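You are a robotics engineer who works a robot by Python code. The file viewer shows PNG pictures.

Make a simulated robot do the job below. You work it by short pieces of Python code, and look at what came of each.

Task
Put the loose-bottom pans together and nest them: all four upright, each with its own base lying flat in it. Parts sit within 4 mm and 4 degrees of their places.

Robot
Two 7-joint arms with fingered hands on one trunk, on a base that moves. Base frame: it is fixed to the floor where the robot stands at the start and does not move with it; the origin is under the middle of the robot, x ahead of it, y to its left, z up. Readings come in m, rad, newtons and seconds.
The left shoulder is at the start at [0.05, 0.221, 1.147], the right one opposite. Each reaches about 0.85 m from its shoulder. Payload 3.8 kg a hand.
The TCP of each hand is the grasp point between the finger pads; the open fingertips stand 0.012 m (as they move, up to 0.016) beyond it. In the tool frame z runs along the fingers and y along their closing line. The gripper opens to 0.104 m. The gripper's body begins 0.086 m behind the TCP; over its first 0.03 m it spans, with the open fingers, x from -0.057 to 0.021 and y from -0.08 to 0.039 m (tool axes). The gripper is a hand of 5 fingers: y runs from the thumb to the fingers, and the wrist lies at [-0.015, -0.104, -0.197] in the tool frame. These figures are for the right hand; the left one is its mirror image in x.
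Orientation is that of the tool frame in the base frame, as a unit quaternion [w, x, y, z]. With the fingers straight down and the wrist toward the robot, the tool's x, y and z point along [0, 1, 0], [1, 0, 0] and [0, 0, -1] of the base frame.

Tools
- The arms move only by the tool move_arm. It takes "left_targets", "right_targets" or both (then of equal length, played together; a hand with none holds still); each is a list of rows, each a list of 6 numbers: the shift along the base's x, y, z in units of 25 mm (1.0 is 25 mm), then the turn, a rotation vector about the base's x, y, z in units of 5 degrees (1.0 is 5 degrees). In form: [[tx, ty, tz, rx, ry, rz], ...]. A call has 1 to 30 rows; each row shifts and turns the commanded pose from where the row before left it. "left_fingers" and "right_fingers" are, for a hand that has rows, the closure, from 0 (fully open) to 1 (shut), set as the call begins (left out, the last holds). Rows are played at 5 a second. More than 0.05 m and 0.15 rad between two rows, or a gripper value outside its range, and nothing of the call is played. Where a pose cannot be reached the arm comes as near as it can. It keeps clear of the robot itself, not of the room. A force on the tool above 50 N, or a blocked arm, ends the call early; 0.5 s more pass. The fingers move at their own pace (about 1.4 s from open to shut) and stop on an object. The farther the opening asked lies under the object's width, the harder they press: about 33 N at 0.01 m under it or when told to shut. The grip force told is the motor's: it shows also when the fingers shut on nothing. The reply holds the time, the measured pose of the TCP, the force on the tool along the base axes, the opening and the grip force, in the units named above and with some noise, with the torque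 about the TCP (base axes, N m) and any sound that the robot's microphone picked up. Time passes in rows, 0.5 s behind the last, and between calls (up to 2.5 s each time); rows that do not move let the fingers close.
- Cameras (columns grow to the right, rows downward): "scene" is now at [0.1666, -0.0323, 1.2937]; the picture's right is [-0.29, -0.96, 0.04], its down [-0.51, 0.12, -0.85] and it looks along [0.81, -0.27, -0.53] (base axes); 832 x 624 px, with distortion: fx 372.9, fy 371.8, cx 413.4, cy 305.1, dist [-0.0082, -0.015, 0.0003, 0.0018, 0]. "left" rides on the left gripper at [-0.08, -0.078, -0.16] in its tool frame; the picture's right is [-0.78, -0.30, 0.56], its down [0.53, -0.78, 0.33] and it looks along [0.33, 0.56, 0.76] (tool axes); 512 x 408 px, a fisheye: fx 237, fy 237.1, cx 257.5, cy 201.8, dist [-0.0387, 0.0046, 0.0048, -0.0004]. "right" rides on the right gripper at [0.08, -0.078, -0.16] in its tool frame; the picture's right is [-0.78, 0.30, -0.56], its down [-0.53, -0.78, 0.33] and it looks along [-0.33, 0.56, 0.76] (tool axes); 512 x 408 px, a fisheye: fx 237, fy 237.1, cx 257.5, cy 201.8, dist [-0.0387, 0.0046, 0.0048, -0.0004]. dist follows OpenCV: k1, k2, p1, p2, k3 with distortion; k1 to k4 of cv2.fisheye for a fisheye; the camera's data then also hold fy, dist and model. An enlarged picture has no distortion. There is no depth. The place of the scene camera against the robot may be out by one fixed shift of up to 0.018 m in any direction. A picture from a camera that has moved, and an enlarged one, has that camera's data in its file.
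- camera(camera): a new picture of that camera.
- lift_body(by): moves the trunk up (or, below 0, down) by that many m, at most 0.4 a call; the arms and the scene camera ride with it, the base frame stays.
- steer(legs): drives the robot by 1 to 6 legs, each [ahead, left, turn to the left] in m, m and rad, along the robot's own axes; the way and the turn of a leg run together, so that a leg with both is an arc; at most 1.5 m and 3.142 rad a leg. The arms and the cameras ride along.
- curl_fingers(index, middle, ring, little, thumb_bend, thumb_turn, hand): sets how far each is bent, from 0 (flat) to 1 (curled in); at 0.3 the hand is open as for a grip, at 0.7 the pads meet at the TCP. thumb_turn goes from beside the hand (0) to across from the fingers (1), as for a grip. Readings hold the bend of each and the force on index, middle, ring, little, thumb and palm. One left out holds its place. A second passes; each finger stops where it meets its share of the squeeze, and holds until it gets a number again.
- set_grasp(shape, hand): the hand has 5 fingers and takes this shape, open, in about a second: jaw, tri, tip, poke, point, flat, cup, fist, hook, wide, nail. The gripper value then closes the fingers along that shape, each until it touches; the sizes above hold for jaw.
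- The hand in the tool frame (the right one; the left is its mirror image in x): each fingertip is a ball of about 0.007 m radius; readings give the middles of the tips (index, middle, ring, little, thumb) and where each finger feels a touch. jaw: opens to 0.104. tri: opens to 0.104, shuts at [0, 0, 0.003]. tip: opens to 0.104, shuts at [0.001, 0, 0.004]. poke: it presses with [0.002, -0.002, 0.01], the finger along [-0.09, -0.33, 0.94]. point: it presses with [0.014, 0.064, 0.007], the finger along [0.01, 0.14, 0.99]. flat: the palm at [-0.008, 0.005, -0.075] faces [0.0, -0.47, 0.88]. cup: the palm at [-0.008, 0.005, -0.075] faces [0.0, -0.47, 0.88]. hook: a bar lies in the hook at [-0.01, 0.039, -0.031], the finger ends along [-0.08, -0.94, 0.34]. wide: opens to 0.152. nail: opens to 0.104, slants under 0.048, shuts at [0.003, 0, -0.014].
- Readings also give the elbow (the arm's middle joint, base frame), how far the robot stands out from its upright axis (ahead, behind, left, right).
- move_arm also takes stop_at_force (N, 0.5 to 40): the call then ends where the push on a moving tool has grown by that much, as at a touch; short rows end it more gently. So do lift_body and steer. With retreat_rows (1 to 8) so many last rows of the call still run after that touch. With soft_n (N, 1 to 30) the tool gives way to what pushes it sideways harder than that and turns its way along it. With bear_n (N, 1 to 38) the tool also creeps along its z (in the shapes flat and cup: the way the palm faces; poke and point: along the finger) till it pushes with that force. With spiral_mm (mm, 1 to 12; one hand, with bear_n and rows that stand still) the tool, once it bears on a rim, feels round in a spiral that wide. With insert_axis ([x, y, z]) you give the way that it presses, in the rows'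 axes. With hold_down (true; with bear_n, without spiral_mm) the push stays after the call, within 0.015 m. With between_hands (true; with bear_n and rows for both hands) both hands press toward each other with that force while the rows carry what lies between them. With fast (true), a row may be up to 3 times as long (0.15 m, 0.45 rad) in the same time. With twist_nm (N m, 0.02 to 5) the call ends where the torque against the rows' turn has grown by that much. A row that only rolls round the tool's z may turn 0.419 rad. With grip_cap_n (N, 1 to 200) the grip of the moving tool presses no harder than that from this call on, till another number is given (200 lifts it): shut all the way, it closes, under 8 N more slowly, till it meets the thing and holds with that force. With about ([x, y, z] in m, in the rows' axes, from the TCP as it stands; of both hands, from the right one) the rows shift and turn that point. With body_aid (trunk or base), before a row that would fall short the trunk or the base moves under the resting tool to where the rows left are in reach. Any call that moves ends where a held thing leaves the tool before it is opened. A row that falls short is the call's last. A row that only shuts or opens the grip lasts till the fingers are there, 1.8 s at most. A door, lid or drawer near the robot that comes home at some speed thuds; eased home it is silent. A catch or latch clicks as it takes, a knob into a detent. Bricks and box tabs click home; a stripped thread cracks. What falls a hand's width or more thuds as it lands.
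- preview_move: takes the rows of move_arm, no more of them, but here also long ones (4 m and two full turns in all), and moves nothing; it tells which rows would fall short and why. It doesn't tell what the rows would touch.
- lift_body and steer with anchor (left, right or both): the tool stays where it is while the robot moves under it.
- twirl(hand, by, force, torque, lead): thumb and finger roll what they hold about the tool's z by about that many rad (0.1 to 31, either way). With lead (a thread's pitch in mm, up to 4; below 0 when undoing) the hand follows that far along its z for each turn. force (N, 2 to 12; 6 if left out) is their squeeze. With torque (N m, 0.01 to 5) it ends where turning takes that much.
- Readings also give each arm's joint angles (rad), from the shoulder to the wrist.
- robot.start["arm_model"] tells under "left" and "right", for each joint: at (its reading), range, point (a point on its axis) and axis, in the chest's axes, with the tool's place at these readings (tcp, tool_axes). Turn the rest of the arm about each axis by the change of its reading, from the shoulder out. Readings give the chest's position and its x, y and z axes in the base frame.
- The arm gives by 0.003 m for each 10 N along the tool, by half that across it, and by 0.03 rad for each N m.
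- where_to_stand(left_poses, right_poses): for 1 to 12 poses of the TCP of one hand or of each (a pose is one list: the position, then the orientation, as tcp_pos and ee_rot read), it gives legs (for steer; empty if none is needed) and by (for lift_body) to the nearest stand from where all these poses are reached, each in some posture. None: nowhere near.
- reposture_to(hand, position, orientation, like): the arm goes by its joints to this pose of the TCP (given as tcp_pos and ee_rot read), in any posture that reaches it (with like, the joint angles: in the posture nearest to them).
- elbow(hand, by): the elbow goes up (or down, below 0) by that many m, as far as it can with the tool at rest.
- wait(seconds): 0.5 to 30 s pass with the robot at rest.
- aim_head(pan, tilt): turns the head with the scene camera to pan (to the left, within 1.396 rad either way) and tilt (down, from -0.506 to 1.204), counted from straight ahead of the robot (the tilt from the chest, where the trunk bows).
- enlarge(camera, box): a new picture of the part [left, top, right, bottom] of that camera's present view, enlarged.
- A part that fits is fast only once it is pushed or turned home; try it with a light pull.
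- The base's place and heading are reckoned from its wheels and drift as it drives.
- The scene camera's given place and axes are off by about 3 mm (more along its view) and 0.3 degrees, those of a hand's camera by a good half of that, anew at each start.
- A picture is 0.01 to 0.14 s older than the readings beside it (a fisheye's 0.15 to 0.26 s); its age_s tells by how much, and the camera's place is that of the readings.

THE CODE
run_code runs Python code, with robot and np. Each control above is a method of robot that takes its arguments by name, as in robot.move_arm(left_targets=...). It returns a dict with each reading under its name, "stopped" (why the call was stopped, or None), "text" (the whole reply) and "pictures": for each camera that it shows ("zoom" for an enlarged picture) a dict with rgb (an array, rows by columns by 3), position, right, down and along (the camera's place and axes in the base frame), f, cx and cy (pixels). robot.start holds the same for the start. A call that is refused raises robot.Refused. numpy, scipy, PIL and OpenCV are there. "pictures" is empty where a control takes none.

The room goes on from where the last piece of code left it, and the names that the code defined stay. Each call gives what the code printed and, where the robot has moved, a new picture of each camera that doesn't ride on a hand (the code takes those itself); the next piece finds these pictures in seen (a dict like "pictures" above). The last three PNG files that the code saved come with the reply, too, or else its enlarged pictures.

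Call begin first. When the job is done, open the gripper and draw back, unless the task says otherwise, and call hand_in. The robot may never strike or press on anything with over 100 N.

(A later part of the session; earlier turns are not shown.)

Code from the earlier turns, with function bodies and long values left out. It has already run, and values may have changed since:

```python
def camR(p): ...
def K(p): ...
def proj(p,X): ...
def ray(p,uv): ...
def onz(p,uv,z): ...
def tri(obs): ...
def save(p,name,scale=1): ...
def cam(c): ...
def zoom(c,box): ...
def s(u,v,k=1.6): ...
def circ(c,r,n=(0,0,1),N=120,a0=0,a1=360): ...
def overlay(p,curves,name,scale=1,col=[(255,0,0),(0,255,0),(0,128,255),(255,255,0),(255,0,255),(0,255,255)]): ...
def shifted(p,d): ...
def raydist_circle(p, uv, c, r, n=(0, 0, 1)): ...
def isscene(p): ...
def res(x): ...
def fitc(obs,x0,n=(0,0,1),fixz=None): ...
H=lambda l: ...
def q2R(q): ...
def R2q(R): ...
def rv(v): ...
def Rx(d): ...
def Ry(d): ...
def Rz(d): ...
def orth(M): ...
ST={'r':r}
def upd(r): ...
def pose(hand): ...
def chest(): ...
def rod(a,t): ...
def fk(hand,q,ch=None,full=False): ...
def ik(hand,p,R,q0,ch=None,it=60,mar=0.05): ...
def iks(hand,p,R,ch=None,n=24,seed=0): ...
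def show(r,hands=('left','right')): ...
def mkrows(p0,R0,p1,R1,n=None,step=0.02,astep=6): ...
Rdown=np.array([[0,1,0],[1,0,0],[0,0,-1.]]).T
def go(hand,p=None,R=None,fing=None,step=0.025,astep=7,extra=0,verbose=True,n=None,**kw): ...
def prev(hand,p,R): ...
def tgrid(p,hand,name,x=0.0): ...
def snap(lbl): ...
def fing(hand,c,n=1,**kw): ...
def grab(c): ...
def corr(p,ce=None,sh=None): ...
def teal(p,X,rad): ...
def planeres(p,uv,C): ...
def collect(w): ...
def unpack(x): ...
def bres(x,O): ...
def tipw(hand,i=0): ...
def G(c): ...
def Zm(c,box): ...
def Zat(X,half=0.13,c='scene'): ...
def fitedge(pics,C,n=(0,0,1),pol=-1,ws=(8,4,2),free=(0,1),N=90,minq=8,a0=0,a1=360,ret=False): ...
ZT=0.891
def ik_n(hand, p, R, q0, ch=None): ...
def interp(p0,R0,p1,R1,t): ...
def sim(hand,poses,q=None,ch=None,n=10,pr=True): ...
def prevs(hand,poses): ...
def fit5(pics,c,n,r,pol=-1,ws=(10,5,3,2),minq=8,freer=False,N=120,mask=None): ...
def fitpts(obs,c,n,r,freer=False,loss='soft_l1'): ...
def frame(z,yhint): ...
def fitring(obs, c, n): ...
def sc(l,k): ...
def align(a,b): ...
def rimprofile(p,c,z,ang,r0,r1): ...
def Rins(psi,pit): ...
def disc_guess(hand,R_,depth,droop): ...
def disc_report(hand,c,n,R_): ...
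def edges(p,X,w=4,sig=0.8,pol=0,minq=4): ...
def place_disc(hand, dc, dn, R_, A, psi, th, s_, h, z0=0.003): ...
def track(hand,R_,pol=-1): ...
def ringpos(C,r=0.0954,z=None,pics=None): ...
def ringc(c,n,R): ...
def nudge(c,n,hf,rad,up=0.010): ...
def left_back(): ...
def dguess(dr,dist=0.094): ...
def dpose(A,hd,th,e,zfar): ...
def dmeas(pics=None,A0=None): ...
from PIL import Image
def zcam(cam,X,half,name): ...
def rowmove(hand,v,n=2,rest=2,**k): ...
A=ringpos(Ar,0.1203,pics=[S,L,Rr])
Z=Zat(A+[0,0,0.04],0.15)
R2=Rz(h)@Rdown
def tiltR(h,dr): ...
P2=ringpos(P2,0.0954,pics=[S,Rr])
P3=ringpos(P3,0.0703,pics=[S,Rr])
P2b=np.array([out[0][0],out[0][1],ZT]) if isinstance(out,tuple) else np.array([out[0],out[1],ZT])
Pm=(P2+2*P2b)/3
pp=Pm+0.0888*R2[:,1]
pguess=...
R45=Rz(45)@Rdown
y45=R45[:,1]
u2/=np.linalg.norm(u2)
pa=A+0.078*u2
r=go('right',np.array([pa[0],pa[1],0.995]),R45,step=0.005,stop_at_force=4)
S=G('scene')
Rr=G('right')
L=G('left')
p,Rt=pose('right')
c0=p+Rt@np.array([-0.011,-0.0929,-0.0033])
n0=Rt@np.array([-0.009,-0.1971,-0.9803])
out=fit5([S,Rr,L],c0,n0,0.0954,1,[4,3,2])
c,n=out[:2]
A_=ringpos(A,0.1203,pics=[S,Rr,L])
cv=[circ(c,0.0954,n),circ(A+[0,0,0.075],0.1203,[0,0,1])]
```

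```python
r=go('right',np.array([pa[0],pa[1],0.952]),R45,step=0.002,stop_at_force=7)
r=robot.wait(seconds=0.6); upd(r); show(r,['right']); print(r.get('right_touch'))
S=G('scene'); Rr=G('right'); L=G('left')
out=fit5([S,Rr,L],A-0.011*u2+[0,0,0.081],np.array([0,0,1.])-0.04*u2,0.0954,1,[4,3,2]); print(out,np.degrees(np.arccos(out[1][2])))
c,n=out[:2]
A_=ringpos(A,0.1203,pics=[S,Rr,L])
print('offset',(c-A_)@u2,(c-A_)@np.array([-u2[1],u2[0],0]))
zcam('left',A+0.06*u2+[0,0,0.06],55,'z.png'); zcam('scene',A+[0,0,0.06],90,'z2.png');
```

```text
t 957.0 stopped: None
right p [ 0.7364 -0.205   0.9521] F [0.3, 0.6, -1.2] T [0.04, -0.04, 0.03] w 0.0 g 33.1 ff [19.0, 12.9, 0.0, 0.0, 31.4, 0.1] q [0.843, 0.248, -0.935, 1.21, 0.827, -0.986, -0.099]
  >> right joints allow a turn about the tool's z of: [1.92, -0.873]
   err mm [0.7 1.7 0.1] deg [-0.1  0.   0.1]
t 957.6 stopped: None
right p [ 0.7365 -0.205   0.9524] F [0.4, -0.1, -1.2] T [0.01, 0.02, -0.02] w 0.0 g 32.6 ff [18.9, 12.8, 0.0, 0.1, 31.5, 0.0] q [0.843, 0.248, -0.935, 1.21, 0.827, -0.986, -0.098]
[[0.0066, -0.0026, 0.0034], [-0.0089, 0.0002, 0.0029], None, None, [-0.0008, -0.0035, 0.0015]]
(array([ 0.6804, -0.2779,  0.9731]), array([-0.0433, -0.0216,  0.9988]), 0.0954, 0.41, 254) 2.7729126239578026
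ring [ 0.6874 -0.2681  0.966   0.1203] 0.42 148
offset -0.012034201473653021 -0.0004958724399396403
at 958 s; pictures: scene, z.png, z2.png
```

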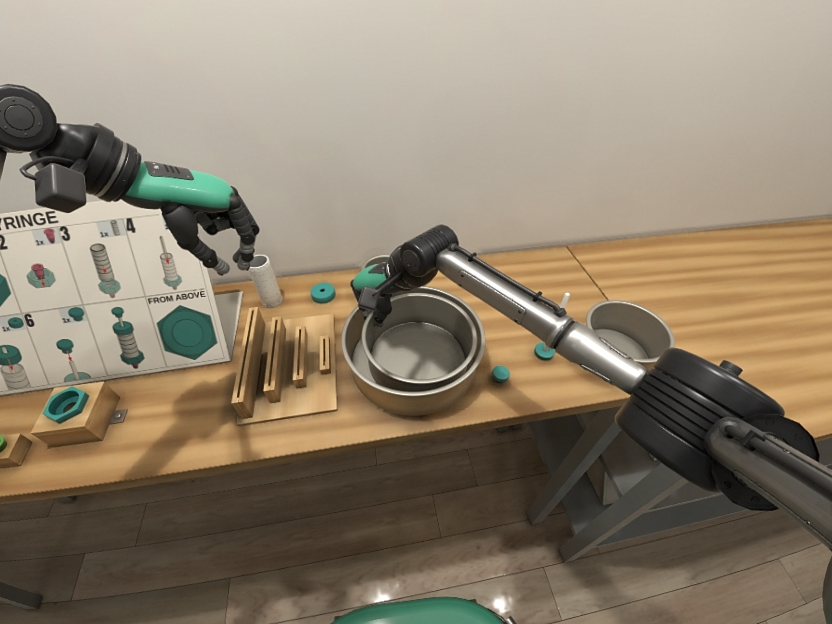

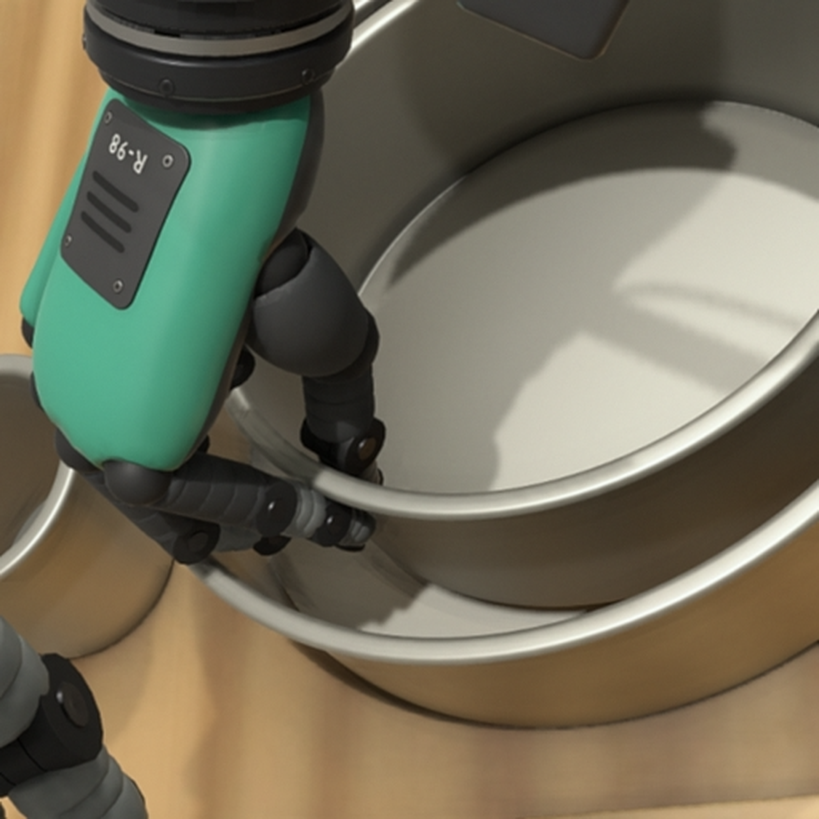

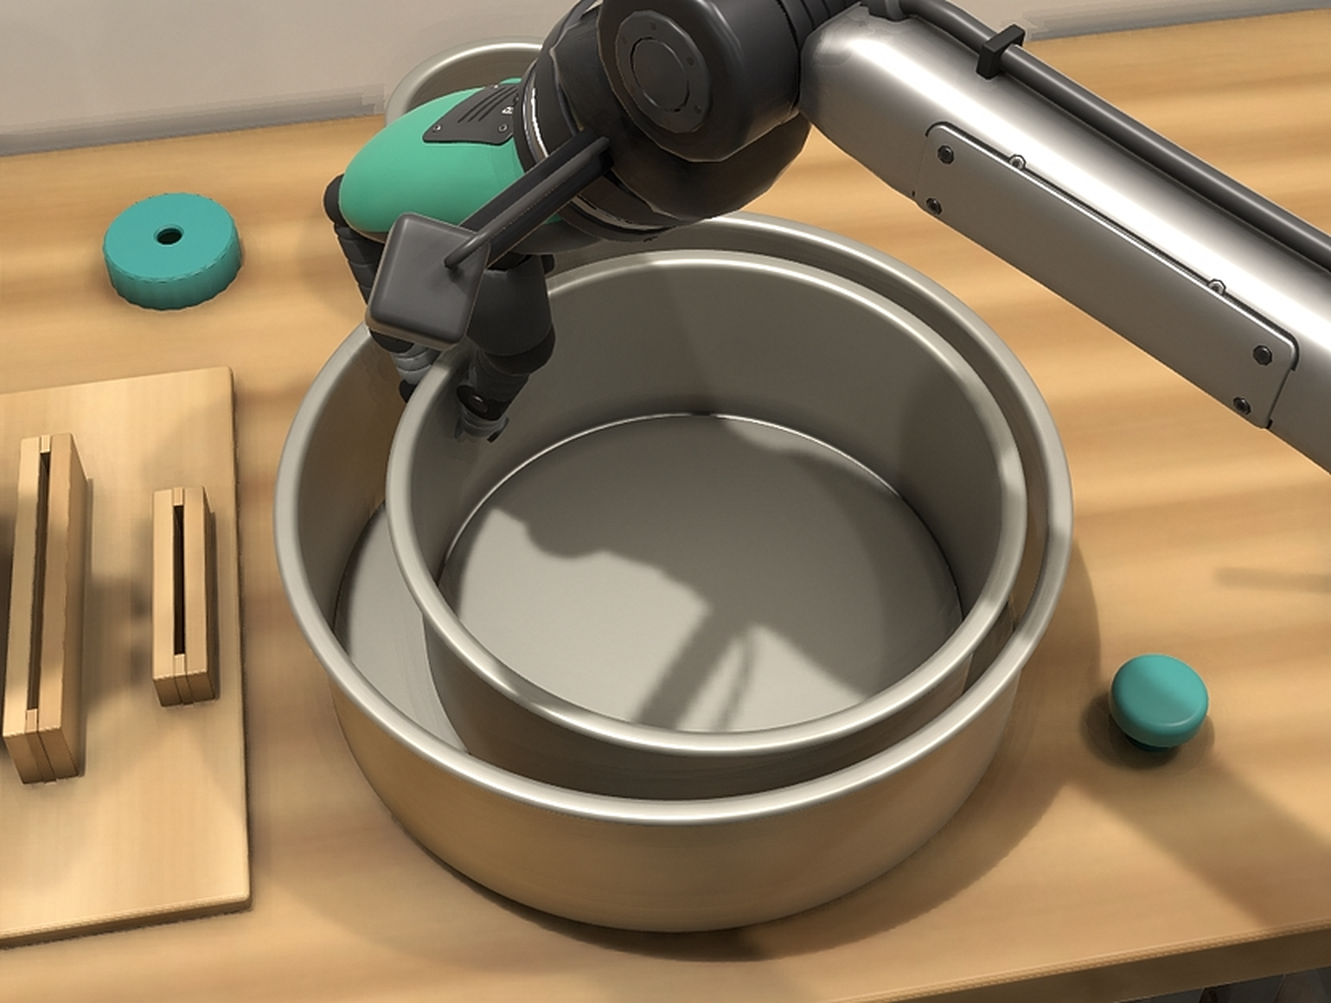

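```python
for i in range(7):
    r=rowmove('right',[0,0,-0.0015],n=1,rest=3)
    print(r['right_tcp_pos'],r['right_ft_force'],r['right_finger forces'],r['right_bend'])
    if r['right_ft_force'][2]>0.8: break
S=G('scene'); Rr=G('right'); L=G('left')
out=fit5([S,Rr,L],A-0.011*u2+[0,0,0.0785],np.array([0,0,1.]),0.0954,1,[4,3,2]); print(out,np.degrees(np.arccos(out[1][2])))
c,n=out[:2]
A_=ringpos(A,0.1203,pics=[S,Rr,L])
print('offset',(c-A_)@u2,(c-A_)@np.array([-u2[1],u2[0],0]), r.get('right_touch'))
zcam('left',A+0.09*u2+[0,0,0.06],35,'z.png');
```

```text
[0.7364, -0.2053, 0.9495] [0.7, 0.7, -1.9] [19.3, 12.9, 0.1, 0.1, 31.4, 0.0] [0.7, 0.71, 1.0, 1.0, 0.7, 1.0]
[0.7369, -0.2067, 0.9492] [0.1, 0.3, -1.0] [19.5, 12.8, 0.1, 0.1, 31.5, 0.0] [0.7, 0.71, 1.0, 1.0, 0.7, 1.0]
[0.7361, -0.2058, 0.9477] [-1.2, -1.2, 0.2] [19.4, 15.0, 0.0, 0.0, 31.8, 0.0] [0.7, 0.71, 1.0, 1.0, 0.7, 1.0]
[0.7364, -0.2077, 0.9478] [-1.2, -1.2, 0.9] [19.6, 15.7, 0.0, 0.0, 32.0, 0.0] [0.7, 0.71, 1.0, 1.0, 0.7, 1.0]
(array([ 0.681 , -0.2784,  0.97  ]), array([-0.0211,  0.0004,  0.9998]), 0.0954, 0.43, 254) 1.2113388062533454
ring [ 0.6875 -0.2682  0.966   0.1203] 0.42 136
offset -0.012060206779163597 -0.0012346644560298026 [[0.0067, -0.003, 0.0037], [-0.0095, -0.0015, 0.0025], None, None, [0.0001, -0.0028, 0.0022]]
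at 961 s; pictures: scene, z.png
```

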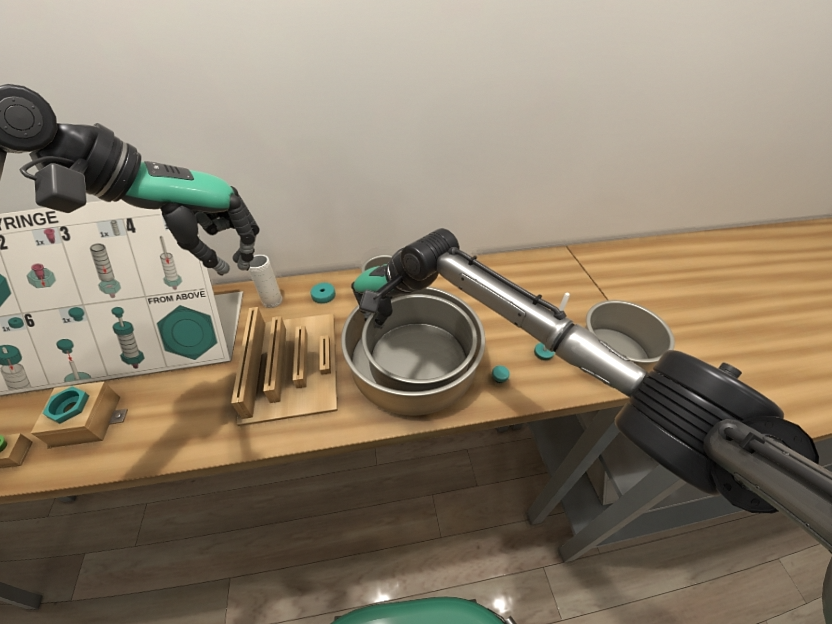

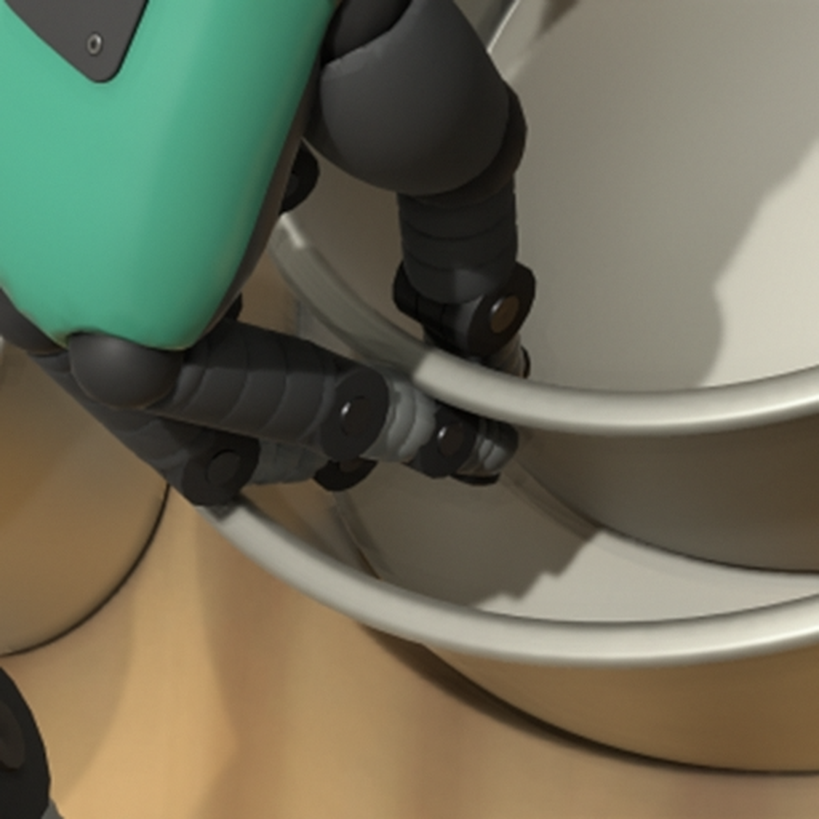

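```python
p,Rt=pose('right')
Rn=tiltR(45,7)
r=go('right',p-0.001*u2,Rn,astep=1.5)
for i in range(5):
    r=rowmove('right',[0,0,-0.001],n=1,rest=3)
    print(r['right_tcp_pos'],r['right_ft_force'],r['right_finger forces'])
    if r['right_ft_force'][2]>0.8: break
r=robot.curl_fingers(thumb_bend=0.56,hand='right'); upd(r); show(r,['right']); print(r['right_fingertips'],r['right_bend'])
S=G('scene'); Rr=G('right'); L=G('left')
out=fit5([S,Rr,L],A-0.011*u2+[0,0,0.0785],np.array([0,0,1.]),0.0954,1,[4,3,2]); print(out,np.degrees(np.arccos(out[1][2])))
c,n=out[:2]
A_=ringpos(A,0.1203,pics=[S,Rr,L])
print('offset',(c-A_)@u2,(c-A_)@np.array([-u2[1],u2[0],0]), r.get('right_touch'))
zcam('left',A+0.09*u2+[0,0,0.06],35,'z.png');
```

```text
t 962.4 stopped: None
right p [ 0.7359 -0.2081  0.9468] F [0.3, 1.5, 0.7] T [-0.27, 0.24, -0.05] w 0.0 g 32.6 ff [24.0, 12.1, 0.0, 0.0, 34.6, 0.0] q [0.764, 0.3, -0.909, 1.285, 0.815, -0.857, -0.11]
  >> right joints allow a turn about the tool's z of: [1.92, -1.047]
   err mm [ 0.1  0.4 -1. ] deg [-0.3  0.1 -0.2]
[0.7366, -0.2069, 0.9443] [-0.3, 0.5, 1.3] [24.2, 12.0, 0.1, 0.1, 35.1, 0.0]
t 964.6 stopped: None
right p [ 0.7368 -0.2069  0.944 ] F [-0.8, 0.1, 0.0] T [0.02, 0.01, -0.03] w 0.0136 g 0.1 ff [0.1, 0.0, 0.0, 0.0, 0.1, 0.0] q [0.759, 0.302, -0.908, 1.285, 0.819, -0.845, -0.117]
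[[0.0087, 0.0012, 0.0046], [-0.009, 0.0037, 0.0032], [-0.0252, -0.004, -0.0651], [-0.0361, -0.0067, -0.0702], [-0.0026, -0.0247, 0.0022]] [0.71, 0.71, 1.0, 1.0, 0.58, 1.0]
(array([ 0.6802, -0.2815,  0.9677]), array([-0.0053,  0.0142,  0.9999]), 0.0954, 0.45, 253) 0.868232044622624
ring [ 0.6875 -0.2681  0.966   0.1203] 0.42 107
offset -0.01504726977421391 -0.0024431057120440445 None
at 965 s; pictures: scene, z.png
```

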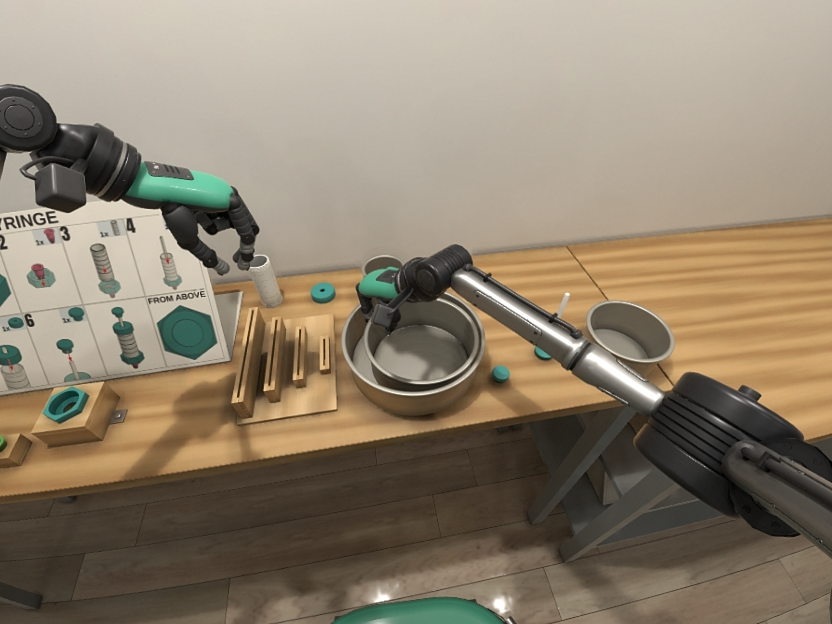

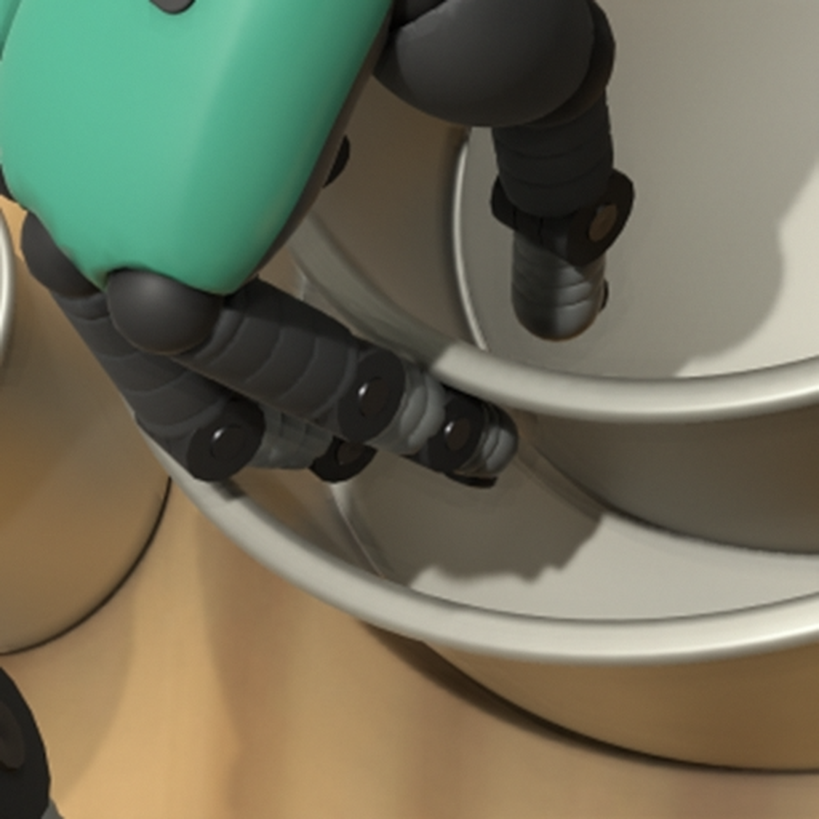

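```python
p,Rt=pose('right')
r=go('right',p+0.007*u2+[0,0,0.012],Rt,step=0.002,stop_at_force=3)
if r['stopped'] is None:
    r=go('right',p+0.008*u2+[0,0,0.05],Rt,step=0.004,stop_at_force=3)
    r=go('right',p+0.008*u2+[0,0,0.10],Rz(51.8)@Rdown,step=0.012)
robot.wait(seconds=0.5)
def zpic(cam,X,half):
    return zcam(cam,X,half,'z_'+cam+'.png')
S=G('scene'); Rr=G('right'); L=G('left')
out=fit5([S,Rr,L],A-0.015*u2+[0,0,0.077],np.array([0,0,1.]),0.0954,1,[4,3,2]); print(out,np.degrees(np.arccos(out[1][2])))
c,n=out[:2]
A_=ringpos(A,0.1203,pics=[S,Rr,L])
print('offset',(c-A_)@u2,(c-A_)@np.array([-u2[1],u2[0],0]))
zcam('right',A+[0,0,0.06],120,'z.png'); zcam('scene',A+[0,0,0.06],85,'z2.png');
```

```text
t 966.2 stopped: None
right p [ 0.7385 -0.2031  0.9562] F [0.5, -0.3, 0.0] T [0.01, 0.03, -0.02] w 0.0143 g 0.0 ff [0.0, 0.0, 0.1, 0.1, 0.0, 0.0] q [0.78, 0.291, -0.904, 1.285, 0.815, -0.867, -0.106]
  >> right joints allow a turn about the tool's z of: [1.92, -0.873]
   err mm [-2.6 -1.7  0.2] deg [0. 0. 0.]
t 968.7 stopped: None
right p [ 0.744  -0.1994  0.995 ] F [0.5, 0.6, -0.4] T [-0.03, 0.01, 0.0] w 0.0144 g 0.2 ff [0.1, 0.0, 0.1, 0.1, 0.1, 0.0] q [0.826, 0.295, -0.883, 1.337, 0.822, -0.949, -0.073]
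  >> right joints allow a turn about the tool's z of: [2.094, -1.047]
   err mm [2.3 1.2 1. ] deg [0. 0. 0.]
t 970.6 stopped: None
right p [ 0.7413 -0.201   1.0437] F [-0.4, 0.5, 0.2] T [0.01, -0.03, 0.0] w 0.0144 g 0.2 ff [0.0, 0.0, 0.0, 0.0, 0.0, 0.0] q [0.99, 0.26, -0.902, 1.267, 0.976, -1.166, -0.183]
  >> right joints allow a turn about the tool's z of: [2.094, -0.873]
   err mm [-0.4 -0.4 -0.3] deg [-0.3  0.2  0. ]
(array([ 0.6799, -0.2812,  0.9684]), array([-0.0144,  0.0094,  0.9999]), 0.0954, 0.47, 332) 0.9865337106926135
ring [ 0.6876 -0.2683  0.966   0.1203] 0.48 184
offset -0.014867025673376406 -0.002008213991838219
Traceback (most recent call last):
  File "code131", line 14, in <module>
    zcam('right',A+[0,0,0.06],120,'z.png'); zcam('scene',A+[0,0,0.06],85,'z2.png');
    ~~~~^^^^^^^^^^^^^^^^^^^^^^^^^^^^^^^^^^
  File "code115", line 4, in zcam
    z=robot.enlarge(camera=cam,box=[int(u[0]-half),int(u[1]-half),int(u[0]+half),int(u[1]+half)])
Refused: 443 is not a number from 0 to 408
at 971 s; pictures: scene
```

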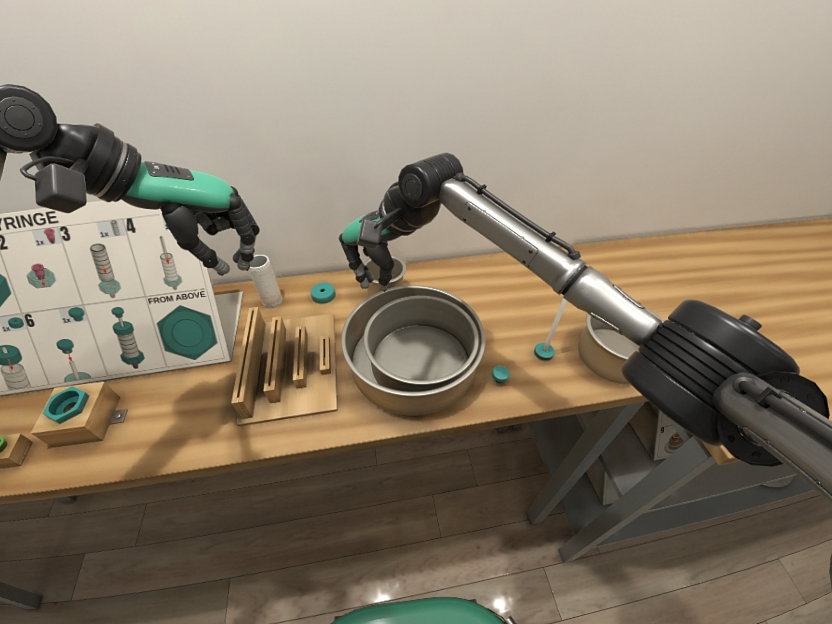

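```python
def zcam(cam,X,half,name):
    P=G(cam); H,W=P['rgb'].shape[:2]
    u=proj(P,np.array([X]))[0]
    x0=int(np.clip(u[0]-half,0,W-2*half)); y0=int(np.clip(u[1]-half,0,H-2*half))
    z=robot.enlarge(camera=cam,box=[x0,y0,x0+2*half,y0+2*half])
    im=Image.fromarray(z['pictures']['zoom']['rgb']); im=im.resize((int(im.width*1.6),int(im.height*1.6)),Image.LANCZOS); im.save(name)
    return z['pictures']['zoom']
RB=[0.1203,0.0954,0.0703,0.0453]; DZ=0.0024
def rims(guess,pics=None,ws=[4,3,2],quiet=False):
    if pics is None:
        robot.wait(seconds=0.5); pics=[G('scene'),G('right'),G('left')]
    res=[]
    for i,g in enumerate(guess):
        out=fitedge(pics,[g[0],g[1],ZT+0.075+DZ*i,RB[i]],pol=1,ws=ws,free=[0,1])
        res.append(np.array([out[0][0],out[0][1],ZT]))
        if not quiet: print('pan',i+1,out[0][:2],out[1:], 'rel mm',np.round(1e3*(res[-1]-res[0])[:2],1))
    return res
CC=rims([A,c])
r=robot.set_grasp(shape='point',hand='right'); upd(r); print(r['right_fingertips'])
tipR=np.array(r['right_fingertips'][0])
def pull(Cin,Cto,rin,ztip,hd=50,short=0.002,gap=0.008):
    v=(Cto-Cin)*[1,1,0]; L_=np.linalg.norm(v); v/=L_
    R=Rz(hd)@Rdown
    s=Cin+v*(rin-0.007-gap); s[2]=ztip
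    e=Cto+v*(rin-0.007-short); e[2]=ztip
    return v,R,s-R@tipR,e-R@tipR
v,Rk,s_,e_=pull(CC[1],CC[0],0.0882,0.950,short=0.003)
print(v,s_,e_)
r=go('right',s_+[0,0,0.06],Rk,step=0.012)
r=go('right',s_,Rk,step=0.005,stop_at_force=3)
if r['stopped'] is None:
    r=go('right',e_,Rk,step=0.0015,stop_at_force=6)
    print(tipw('right',0), r.get('right_touch'))
    CC=rims([CC[0],CC[0]-0.003*v],ws=[6,4,2])
```

```text
pan 1 [ 0.6875 -0.2683] (0.48, 201) rel mm [0. 0.]
pan 2 [ 0.68   -0.2814] (0.77, 247) rel mm [ -7.5 -13.1]
[[0.0135, 0.0617, -0.0005], [-0.0098, -0.0069, -0.0551], [-0.0259, -0.0107, -0.0567], [-0.037, -0.0108, -0.0613], [0.0189, 0.0328, -0.0285]]
[0.4976 0.8674 0.    ] [ 0.6872 -0.2738  0.9495] [ 0.6971 -0.2564  0.9495]
t 975.3 stopped: None
right p [ 0.6875 -0.2726  1.0099] F [-0.6, -0.5, -0.5] T [-0.01, -0.02, 0.0] w 0.0959 g 0.1 ff [0.0, 0.1, 0.0, 0.0, 0.0, 0.0] q [0.773, 0.538, -0.85, 1.613, 0.977, -1.129, -0.133]
  >> right joints allow a turn about the tool's z of: [1.92, -1.571]
   err mm [0.3 1.2 0.4] deg [ 0.3 -0.2  0.2]
t 978.4 stopped: None
right p [ 0.6886 -0.2743  0.9487] F [-0.3, -0.4, 0.5] T [0.02, 0.01, 0.0] w 0.0959 g 0.0 ff [0.1, 0.0, 0.0, 0.0, 0.0, 0.0] q [0.703, 0.51, -0.881, 1.513, 0.941, -1.011, -0.19]
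  >> right joints allow a turn about the tool's z of: [2.793, -1.396]
   err mm [ 1.4 -0.5 -0.8] deg [ 0.1 -0.  -0.2]
t 981.7 stopped: None
right p [ 0.6965 -0.2565  0.9504] F [-1.0, -1.7, 0.4] T [0.01, -0.04, -0.02] w 0.0001 g 0.2 ff [0.9, 0.0, 0.1, 0.0, 0.0, 0.0] q [0.738, 0.447, -0.899, 1.454, 0.922, -1.021, -0.188]
  >> right joints allow a turn about the tool's z of: [2.618, -1.222]
   err mm [-0.6 -0.1  0.9] deg [-0.2  0.1  0.2]
[ 0.7255 -0.199   0.9499] [[0.0152, 0.0706, 0.0012], None, None, None, None]
pan 1 [ 0.6878 -0.268 ] (0.5, 181) rel mm [0. 0.]
pan 2 [ 0.6864 -0.2693] (0.53, 206) rel mm [-1.4 -1.3]
at 982 s; pictures: scene
```

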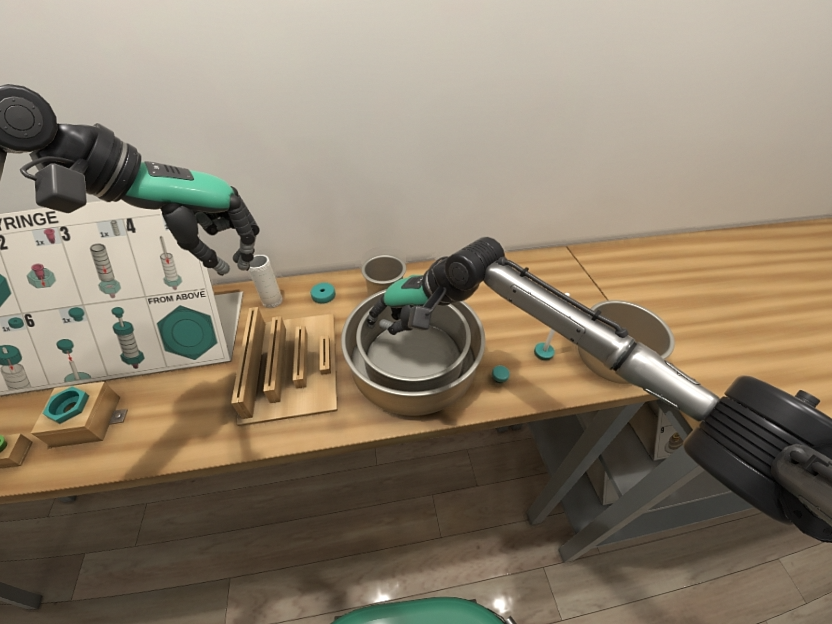

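```python
r=rowmove('right',[0.0011,0.0010,0],n=2,rest=3); print(r['right_tcp_pos'])
CC=rims(CC)
r=rowmove('right',-0.008*v,n=2,rest=0)
p,Rt=pose('right')
r=go('right',p+[0,0,0.06],Rt,step=0.01)
def topdown(hand,C,h=0.36,hd=45,tl=-16):
    R=tiltR(hd,tl)
    cam=np.array([0.08 if hand=='right' else -0.08,-0.078,-0.16])
    return C+[0,0,h]-R@cam,R
p_,R_=topdown('right',CC[0]); print(p_); sim('right',[(p_,R_)])
r=go('right',p_,R_,step=0.02)
CC=rims(CC)
Rr=G('right'); rims(CC,pics=[Rr])
z=zcam('right',CC[0]+[0,0,0.07],115,'z.png'); print(z.keys(), Rr.keys(), Z.keys())
```

```text
[0.6979, -0.2556, 0.951]
pan 1 [ 0.6879 -0.2679] (0.52, 172) rel mm [0. 0.]
pan 2 [ 0.6871 -0.2679] (0.55, 212) rel mm [-0.8  0. ]
t 986.4 stopped: None
right p [ 0.6938 -0.2629  1.0106] F [-0.1, -0.1, -0.6] T [-0.04, -0.04, -0.03] w 0.0 g 0.0 ff [0.0, 0.0, 0.0, 0.0, 0.0, 0.0] q [0.806, 0.499, -0.876, 1.571, 0.969, -1.136, -0.124]
  >> right joints allow a turn about the tool's z of: [1.92, -1.396]
   err mm [-0.6 -0.5 -0.2] deg [-0.1  0.1 -0. ]
[ 0.7663 -0.3026  1.0757]
right [ 0.766 -0.303  1.076] err 0.0 margin 0.62 q [ 1.23  0.3  -1.01  1.02  1.12 -1.39 -0.21] elbow [ 0.46 -0.5   1.25] wrist [ 0.74 -0.35  1.29]
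t 988.1 stopped: None
right p [ 0.7635 -0.3009  1.0763] F [0.2, 0.3, 0.1] T [0.01, 0.0, -0.02] w 0.0 g 0.1 ff [0.0, 0.1, 0.1, 0.0, 0.0, 0.1] q [1.18, 0.267, -0.901, 1.023, 1.019, -1.443, -0.222]
  >> right joints allow a turn about the tool's z of: [1.745, -0.524]
   err mm [-2.8  1.7  0.6] deg [-0.1  0.3 -0.4]
pan 1 [ 0.6878 -0.2681] (0.51, 248) rel mm [0. 0.]
pan 2 [ 0.6871 -0.268 ] (0.5, 270) rel mm [-0.8  0.1]
pan 1 [ 0.688  -0.2685] (0.47, 87) rel mm [0. 0.]
pan 2 [ 0.6868 -0.268 ] (0.32, 90) rel mm [-1.1  0.5]
dict_keys(['position', 'right', 'down', 'along', 'f', 'cx', 'cy', 'age_s', 'rgb']) dict_keys(['position', 'right', 'down', 'along', 'f', 'cx', 'cy', 'fy', 'dist', 'model', 'age_s', 'rgb', 'name']) dict_keys(['position', 'right', 'down', 'along', 'f', 'cx', 'cy', 'age_s', 'rgb', 'name'])
at 989 s; pictures: scene, z.png
```

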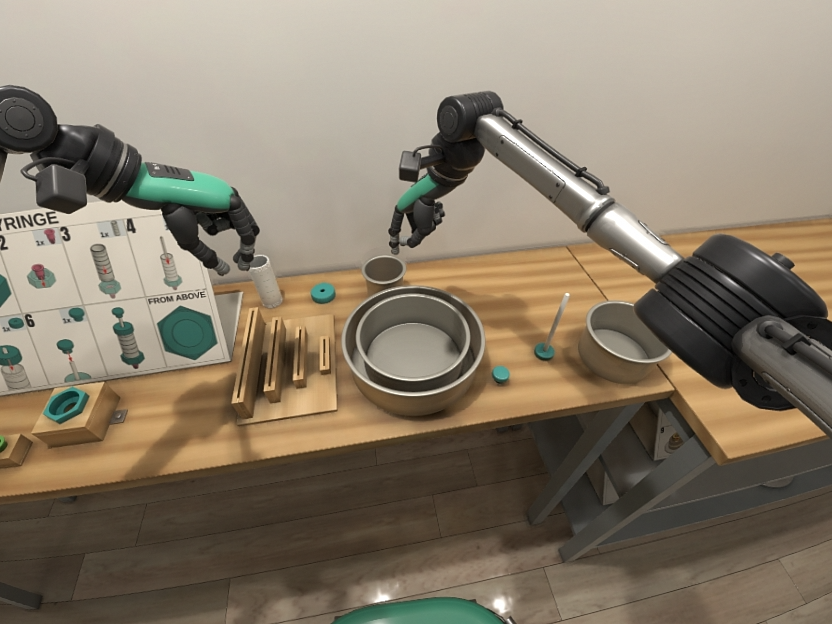

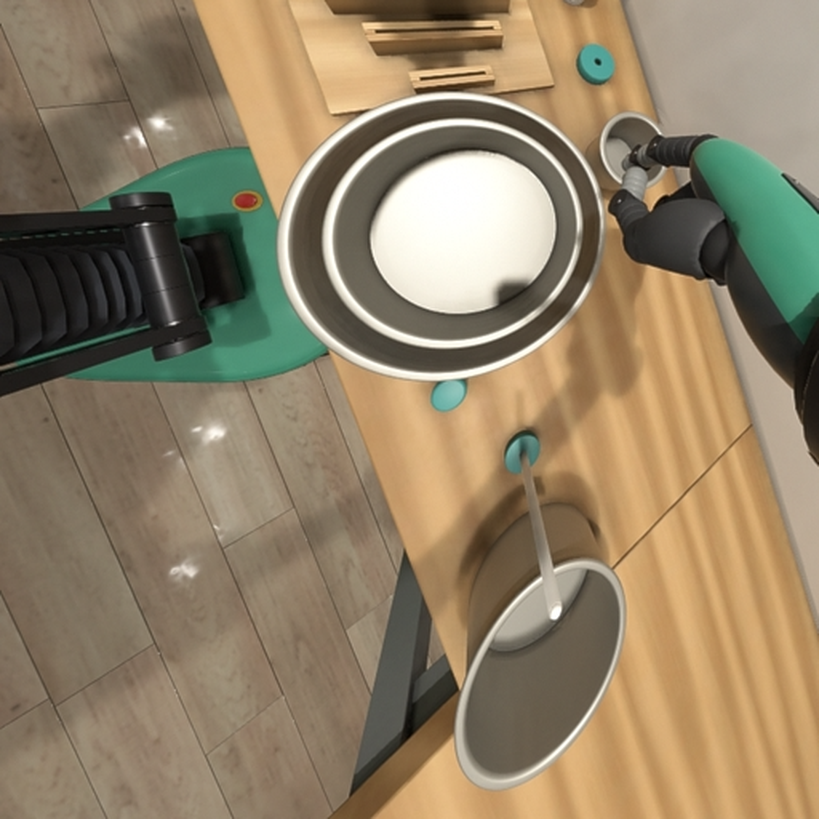

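```python
R3=Rz(30)@Rdown
pp=P3+0.0638*R3[:,1]; pp[2]=ZT+0.0545
r=go('right',np.array([0.76,-0.32,1.17]),Rz(40)@Rdown,step=0.02)
r=robot.set_grasp(shape='tri',hand='right'); upd(r)
r=robot.aim_head(pan=-0.4,tilt=0.78); upd(r)
r=go('right',np.array([pp[0],pp[1],1.17]),R3,fing=0.62,step=0.022)
r=go('right',pp+[0,0,0.09],R3,step=0.015)
robot.wait(seconds=0.7)
S=G('scene'); Rr=G('right')
P3a=ringpos(P3,0.0703,pics=[S,Rr])
out=fitedge([Rr],[P3[0],P3[1],ZT+0.075,0.0703],pol=1,ws=[6,4,2],free=[0,1]); print(out)
P3b=np.array([out[0][0],out[0][1],ZT])
overlay(Rr,[circ(P3b+[0,0,0.075],0.0703,[0,0,1]),circ(P3b+[0,0,0.003],0.0605,[0,0,1])],'r.png',2)
print(ST['r']['right_elbow'])
```

```text
t 989.9 stopped: None
right p [ 0.7625 -0.3207  1.1691] F [1.1, -0.4, -0.4] T [0.01, 0.01, 0.01] w 0.0 g 0.1 ff [0.0, 0.1, 0.0, 0.1, 0.0, 0.1] q [1.112, 0.471, -0.735, 1.41, 1.047, -1.395, -0.073]
  >> right joints allow a turn about the tool's z of: [2.269, -1.047]
   err mm [ 2.5 -0.7 -0.9] deg [-0.1 -0.3  0.4]
t 995.4 stopped: None
right p [ 0.7185 -0.608   1.1696] F [0.3, -0.6, 0.4] T [0.0, 0.01, 0.04] w 0.0387 g 0.0 ff [0.1, 0.0, 0.1, 0.0, 0.0, 0.1] q [0.869, 1.009, -0.424, 1.422, 1.354, -1.388, -0.38]
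  >> right joints allow a turn about the tool's z of: [2.967, -1.047]
   err mm [ 1.7 -0.4 -0.4] deg [ 0.4 -0.2 -0.4]
t 997.5 stopped: None
right p [ 0.7165 -0.6083  1.0355] F [0.3, -0.2, 0.1] T [-0.03, -0.03, 0.0] w 0.0387 g 0.0 ff [0.0, 0.0, 0.0, 0.0, 0.0, 0.0] q [0.623, 0.977, -0.454, 1.374, 1.344, -1.119, -0.496]
  >> right joints allow a turn about the tool's z of: [2.269, -1.047]
   err mm [-0.3 -0.7  0. ] deg [-0.2 -0.   0.3]
ring [ 0.6615 -0.6396  0.966   0.0703] 0.45 108
(array([ 0.6617, -0.6398,  0.966 ,  0.0703]), 0.32, 64)
[0.302, -0.675, 1.2084]
at 998 s; pictures: scene, r.png
```

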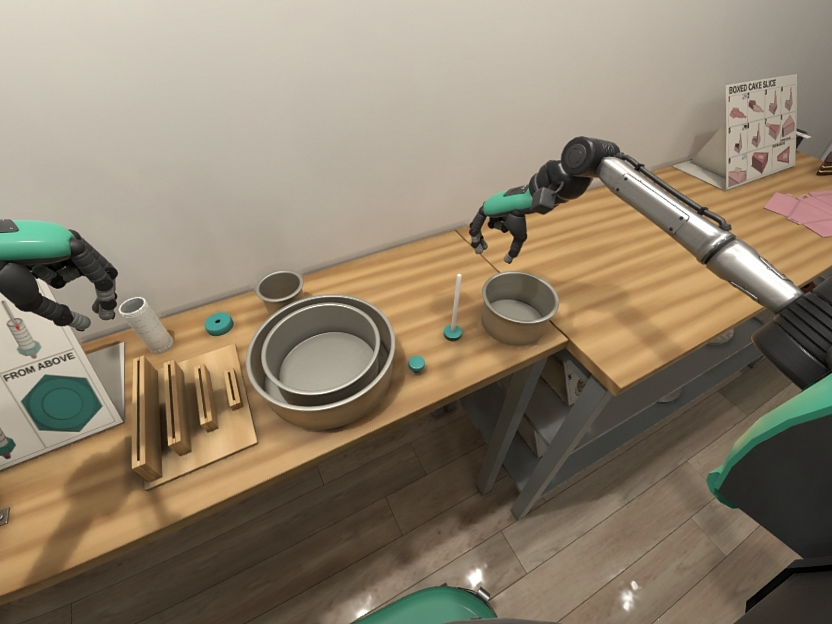

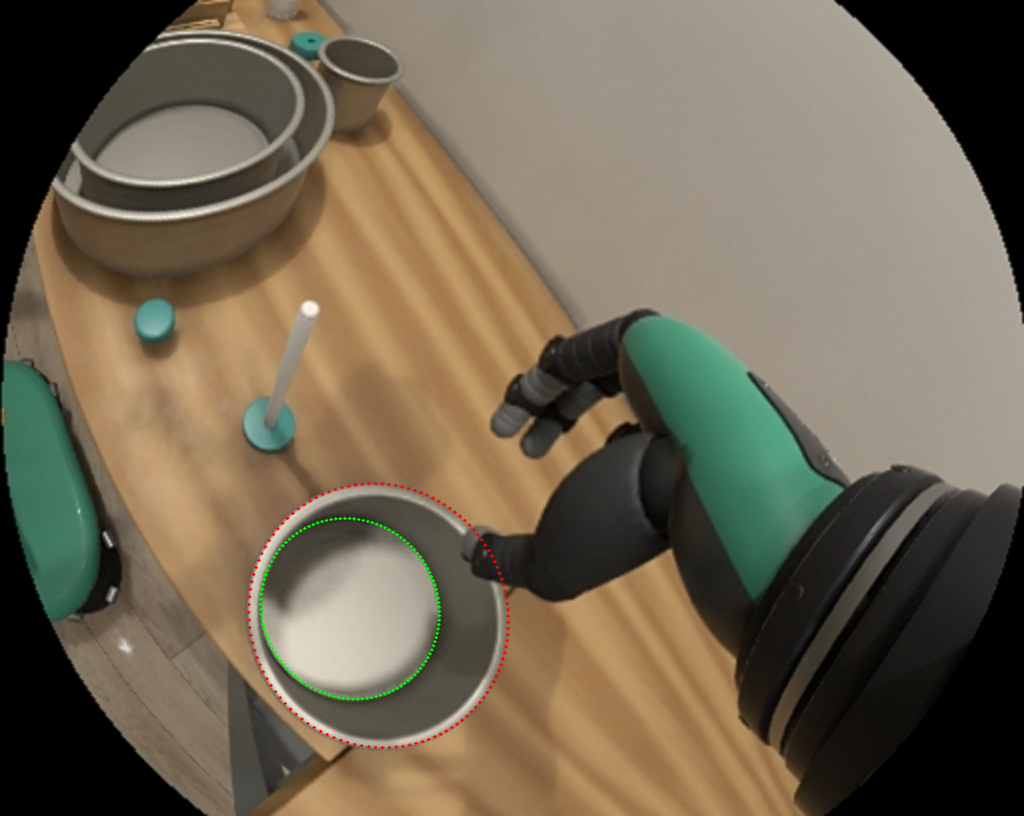

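```python
pp=P3b+0.0638*R3[:,1]; pp[2]=ZT+0.0545
r=go('right',pp+[0,0,0.045],R3,step=0.012)
r=go('right',pp,R3,step=0.005,stop_at_force=4)
if r['stopped'] is None:
    r=fing('right',1.0,6); show(r,['right'])
    r=go('right',pp+[0,-0.003,0.06],R3,step=0.005)
    r=robot.wait(seconds=1.0); upd(r); show(r,['right']); print(r.get('right_touch'))
    S=G('scene'); Rr=G('right')
    for dr in (6,12,18):
        c0,n0=pguess(0.0638,0.0205,dr,-4)
        out=fit5([S,Rr],c0,n0,0.0703,1,[10,6,3,2]); print(dr,out,np.degrees(np.arccos(out[1][2])))
    save(Rr,'r.png',2)
```

```text
t 999.5 stopped: None
right p [ 0.7162 -0.6077  0.9913] F [0.1, 0.6, -0.3] T [0.01, 0.02, -0.01] w 0.0387 g 0.1 ff [0.0, 0.1, 0.1, 0.1, 0.1, 0.0] q [0.571, 0.935, -0.464, 1.312, 1.332, -1.042, -0.553]
  >> right joints allow a turn about the tool's z of: [2.793, -0.873]
   err mm [-0.7  0.2  0.8] deg [-0.2 -0.   0.3]
t 1001.8 stopped: None
right p [ 0.7176 -0.6074  0.9454] F [-0.8, -0.2, 0.0] T [-0.01, 0.01, -0.02] w 0.0387 g 0.1 ff [0.1, 0.0, 0.0, 0.1, 0.0, 0.0] q [0.539, 0.873, -0.475, 1.22, 1.33, -0.965, -0.627]
  >> right joints allow a turn about the tool's z of: [2.618, -0.698]
   err mm [ 0.7  0.5 -0.1] deg [ 0.2 -0.3 -0.3]
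t 1005.7 stopped: None
right p [ 0.7171 -0.6074  0.9444] F [0.6, -0.4, 0.1] T [0.01, 0.02, 0.03] w 0.0 g 29.1 ff [10.2, 14.4, 0.1, 0.0, 23.8, 0.1] q [0.536, 0.874, -0.473, 1.222, 1.328, -0.962, -0.625]
  >> right joints allow a turn about the tool's z of: [2.618, -0.698]
t 1008.7 stopped: None
right p [ 0.7162 -0.6133  1.0072] F [0.5, 0.7, -2.1] T [0.03, -0.13, -0.03] w 0.0 g 33.2 ff [14.4, 13.9, 0.0, 0.1, 28.8, 0.1] q [0.586, 0.946, -0.445, 1.323, 1.333, -1.079, -0.538]
  >> right joints allow a turn about the tool's z of: [2.793, -0.873]
   err mm [-0.7 -2.4  1.7] deg [ 0.2  0.3 -0.3]
t 1009.7 stopped: None
right p [ 0.7163 -0.6132  1.0069] F [0.4, -0.1, -2.3] T [0.1, -0.09, 0.01] w 0.0 g 33.0 ff [14.1, 14.4, 0.0, 0.1, 28.8, 0.0] q [0.585, 0.944, -0.445, 1.323, 1.333, -1.079, -0.538]
[[0.0084, 0.0001, 0.0022], [-0.0067, -0.0008, 0.0074], None, None, [0.0022, -0.002, 0.0018]]
6 (array([ 0.6573, -0.6397,  1.0171]), array([-0.0823, -0.0539,  0.9952]), 0.0703, 0.21, 187) 5.644250479278797
12 (array([ 0.6573, -0.6397,  1.0171]), array([-0.0828, -0.054 ,  0.9951]), 0.0703, 0.25, 186) 5.672771679752788
18 (array([ 0.6573, -0.6397,  1.0171]), array([-0.0827, -0.054 ,  0.9951]), 0.0703, 0.22, 187) 5.66849166568441
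at 1010 s; pictures: scene, r.png
```

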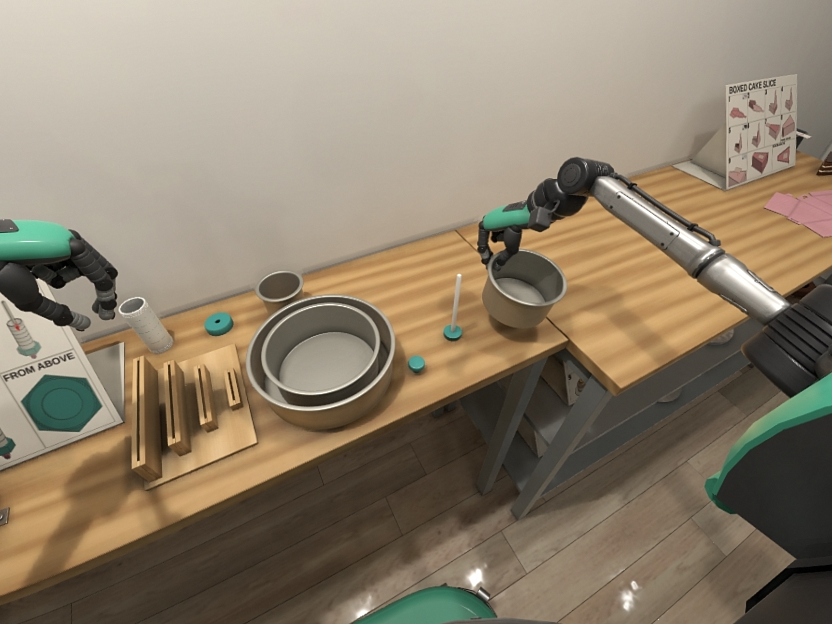

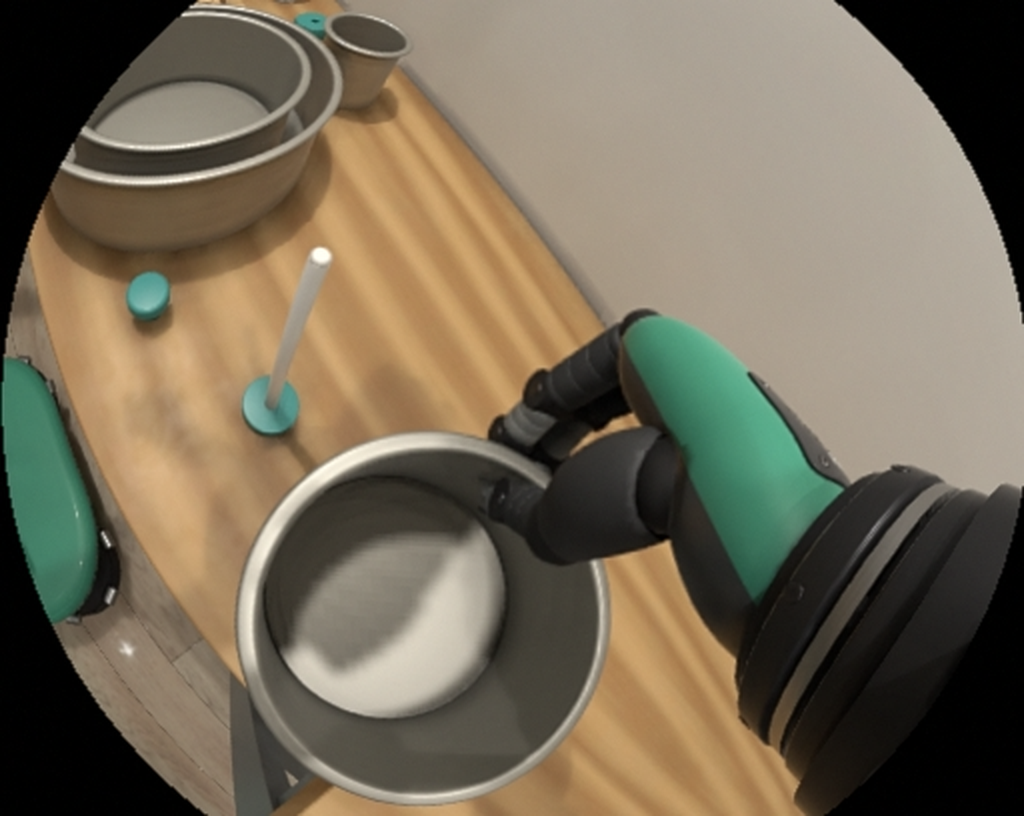

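```python
c,n=out[:2]; p,Rt=pose('right'); hc=Rt.T@(c-p); hn=Rt.T@n; print(hc,hn)
u3=-(R45@hc)*[1,1,0]; u3/=np.linalg.norm(u3)
pa=CC[1]+0.054*u3
r=go('right',np.array([0.725,-0.615,1.17]),R3,step=0.015)
r=robot.aim_head(pan=-0.1,tilt=0.78); upd(r)
r=go('right',np.array([pa[0],pa[1],1.17]),R45,step=0.018)
r=go('right',np.array([pa[0],pa[1],1.055]),R45,step=0.012)
robot.wait(seconds=0.7)
S=G('scene'); Rr=G('right'); L=G('left')
p,Rt=pose('right')
out=fit5([S,Rr,L],p+Rt@hc,Rt@hn,0.0703,1,[6,4,2]); print(out,np.degrees(np.arccos(out[1][2])))
c,n=out[:2]; hc=Rt.T@(c-p); hn=Rt.T@n; print(hc,hn)
CC=rims(CC,pics=[S,Rr,L])
print('offset',(c-CC[1])@u3,(c-CC[1])@np.array([-u3[1],u3[0],0]))
cv=[circ(c,0.0703,n),circ(CC[1]+[0,0,0.0774],0.0954,[0,0,1])]
overlay(Rr,cv,'r.png',2); overlay(L,cv,'l.png',2)
```

```text
[ 0.0063 -0.0644 -0.01  ] [-0.0006 -0.1016 -0.9948]
t 1012.3 stopped: None
right p [ 0.726  -0.6137  1.1699] F [0.1, 0.7, -2.0] T [0.06, -0.1, 0.01] w 0.0 g 33.0 ff [14.0, 15.3, 0.0, 0.0, 29.0, 0.0] q [0.916, 0.983, -0.45, 1.363, 1.344, -1.398, -0.421]
  >> right joints allow a turn about the tool's z of: [2.967, -1.047]
   err mm [ 1.   1.3 -0.1] deg [-0.1  0.1  0.3]
t 1018.4 stopped: None
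right p [ 0.728  -0.2335  1.1688] F [0.4, 0.2, -1.2] T [0.06, -0.09, -0.01] w 0.0 g 33.4 ff [10.7, 18.7, 0.0, 0.0, 29.0, 0.1] q [1.119, 0.351, -0.812, 1.482, 0.995, -1.41, 0.04]
  >> right joints allow a turn about the tool's z of: [2.269, -1.222]
   err mm [-0.8  0.2 -1.2] deg [ 0.1 -0.1 -0.2]
t 1020.9 stopped: None
right p [ 0.7289 -0.2328  1.0552] F [-0.4, 0.8, -2.2] T [0.08, -0.08, -0.03] w 0.0 g 32.8 ff [12.0, 17.9, 0.0, 0.0, 28.8, 0.0] q [0.948, 0.38, -0.894, 1.454, 0.915, -1.197, -0.003]
  >> right joints allow a turn about the tool's z of: [2.269, -1.222]
   err mm [0.1 0.9 0.2] deg [-0.2 -0.3 -0.3]
(array([ 0.6809, -0.2791,  1.0652]), array([-0.0655, -0.1116,  0.9916]), 0.0703, 0.35, 216) 7.433312072378085
[ 0.0008 -0.0667 -0.0101] [-0.0395 -0.1246 -0.9914]
pan 1 [ 0.6878 -0.2681] (0.46, 173) rel mm [0. 0.]
pan 2 [ 0.6872 -0.2676] (0.49, 172) rel mm [-0.5  0.4]
offset -0.012136172234279685 -0.0048316455884329585
at 1022 s; pictures: scene, r.png, l.png
```

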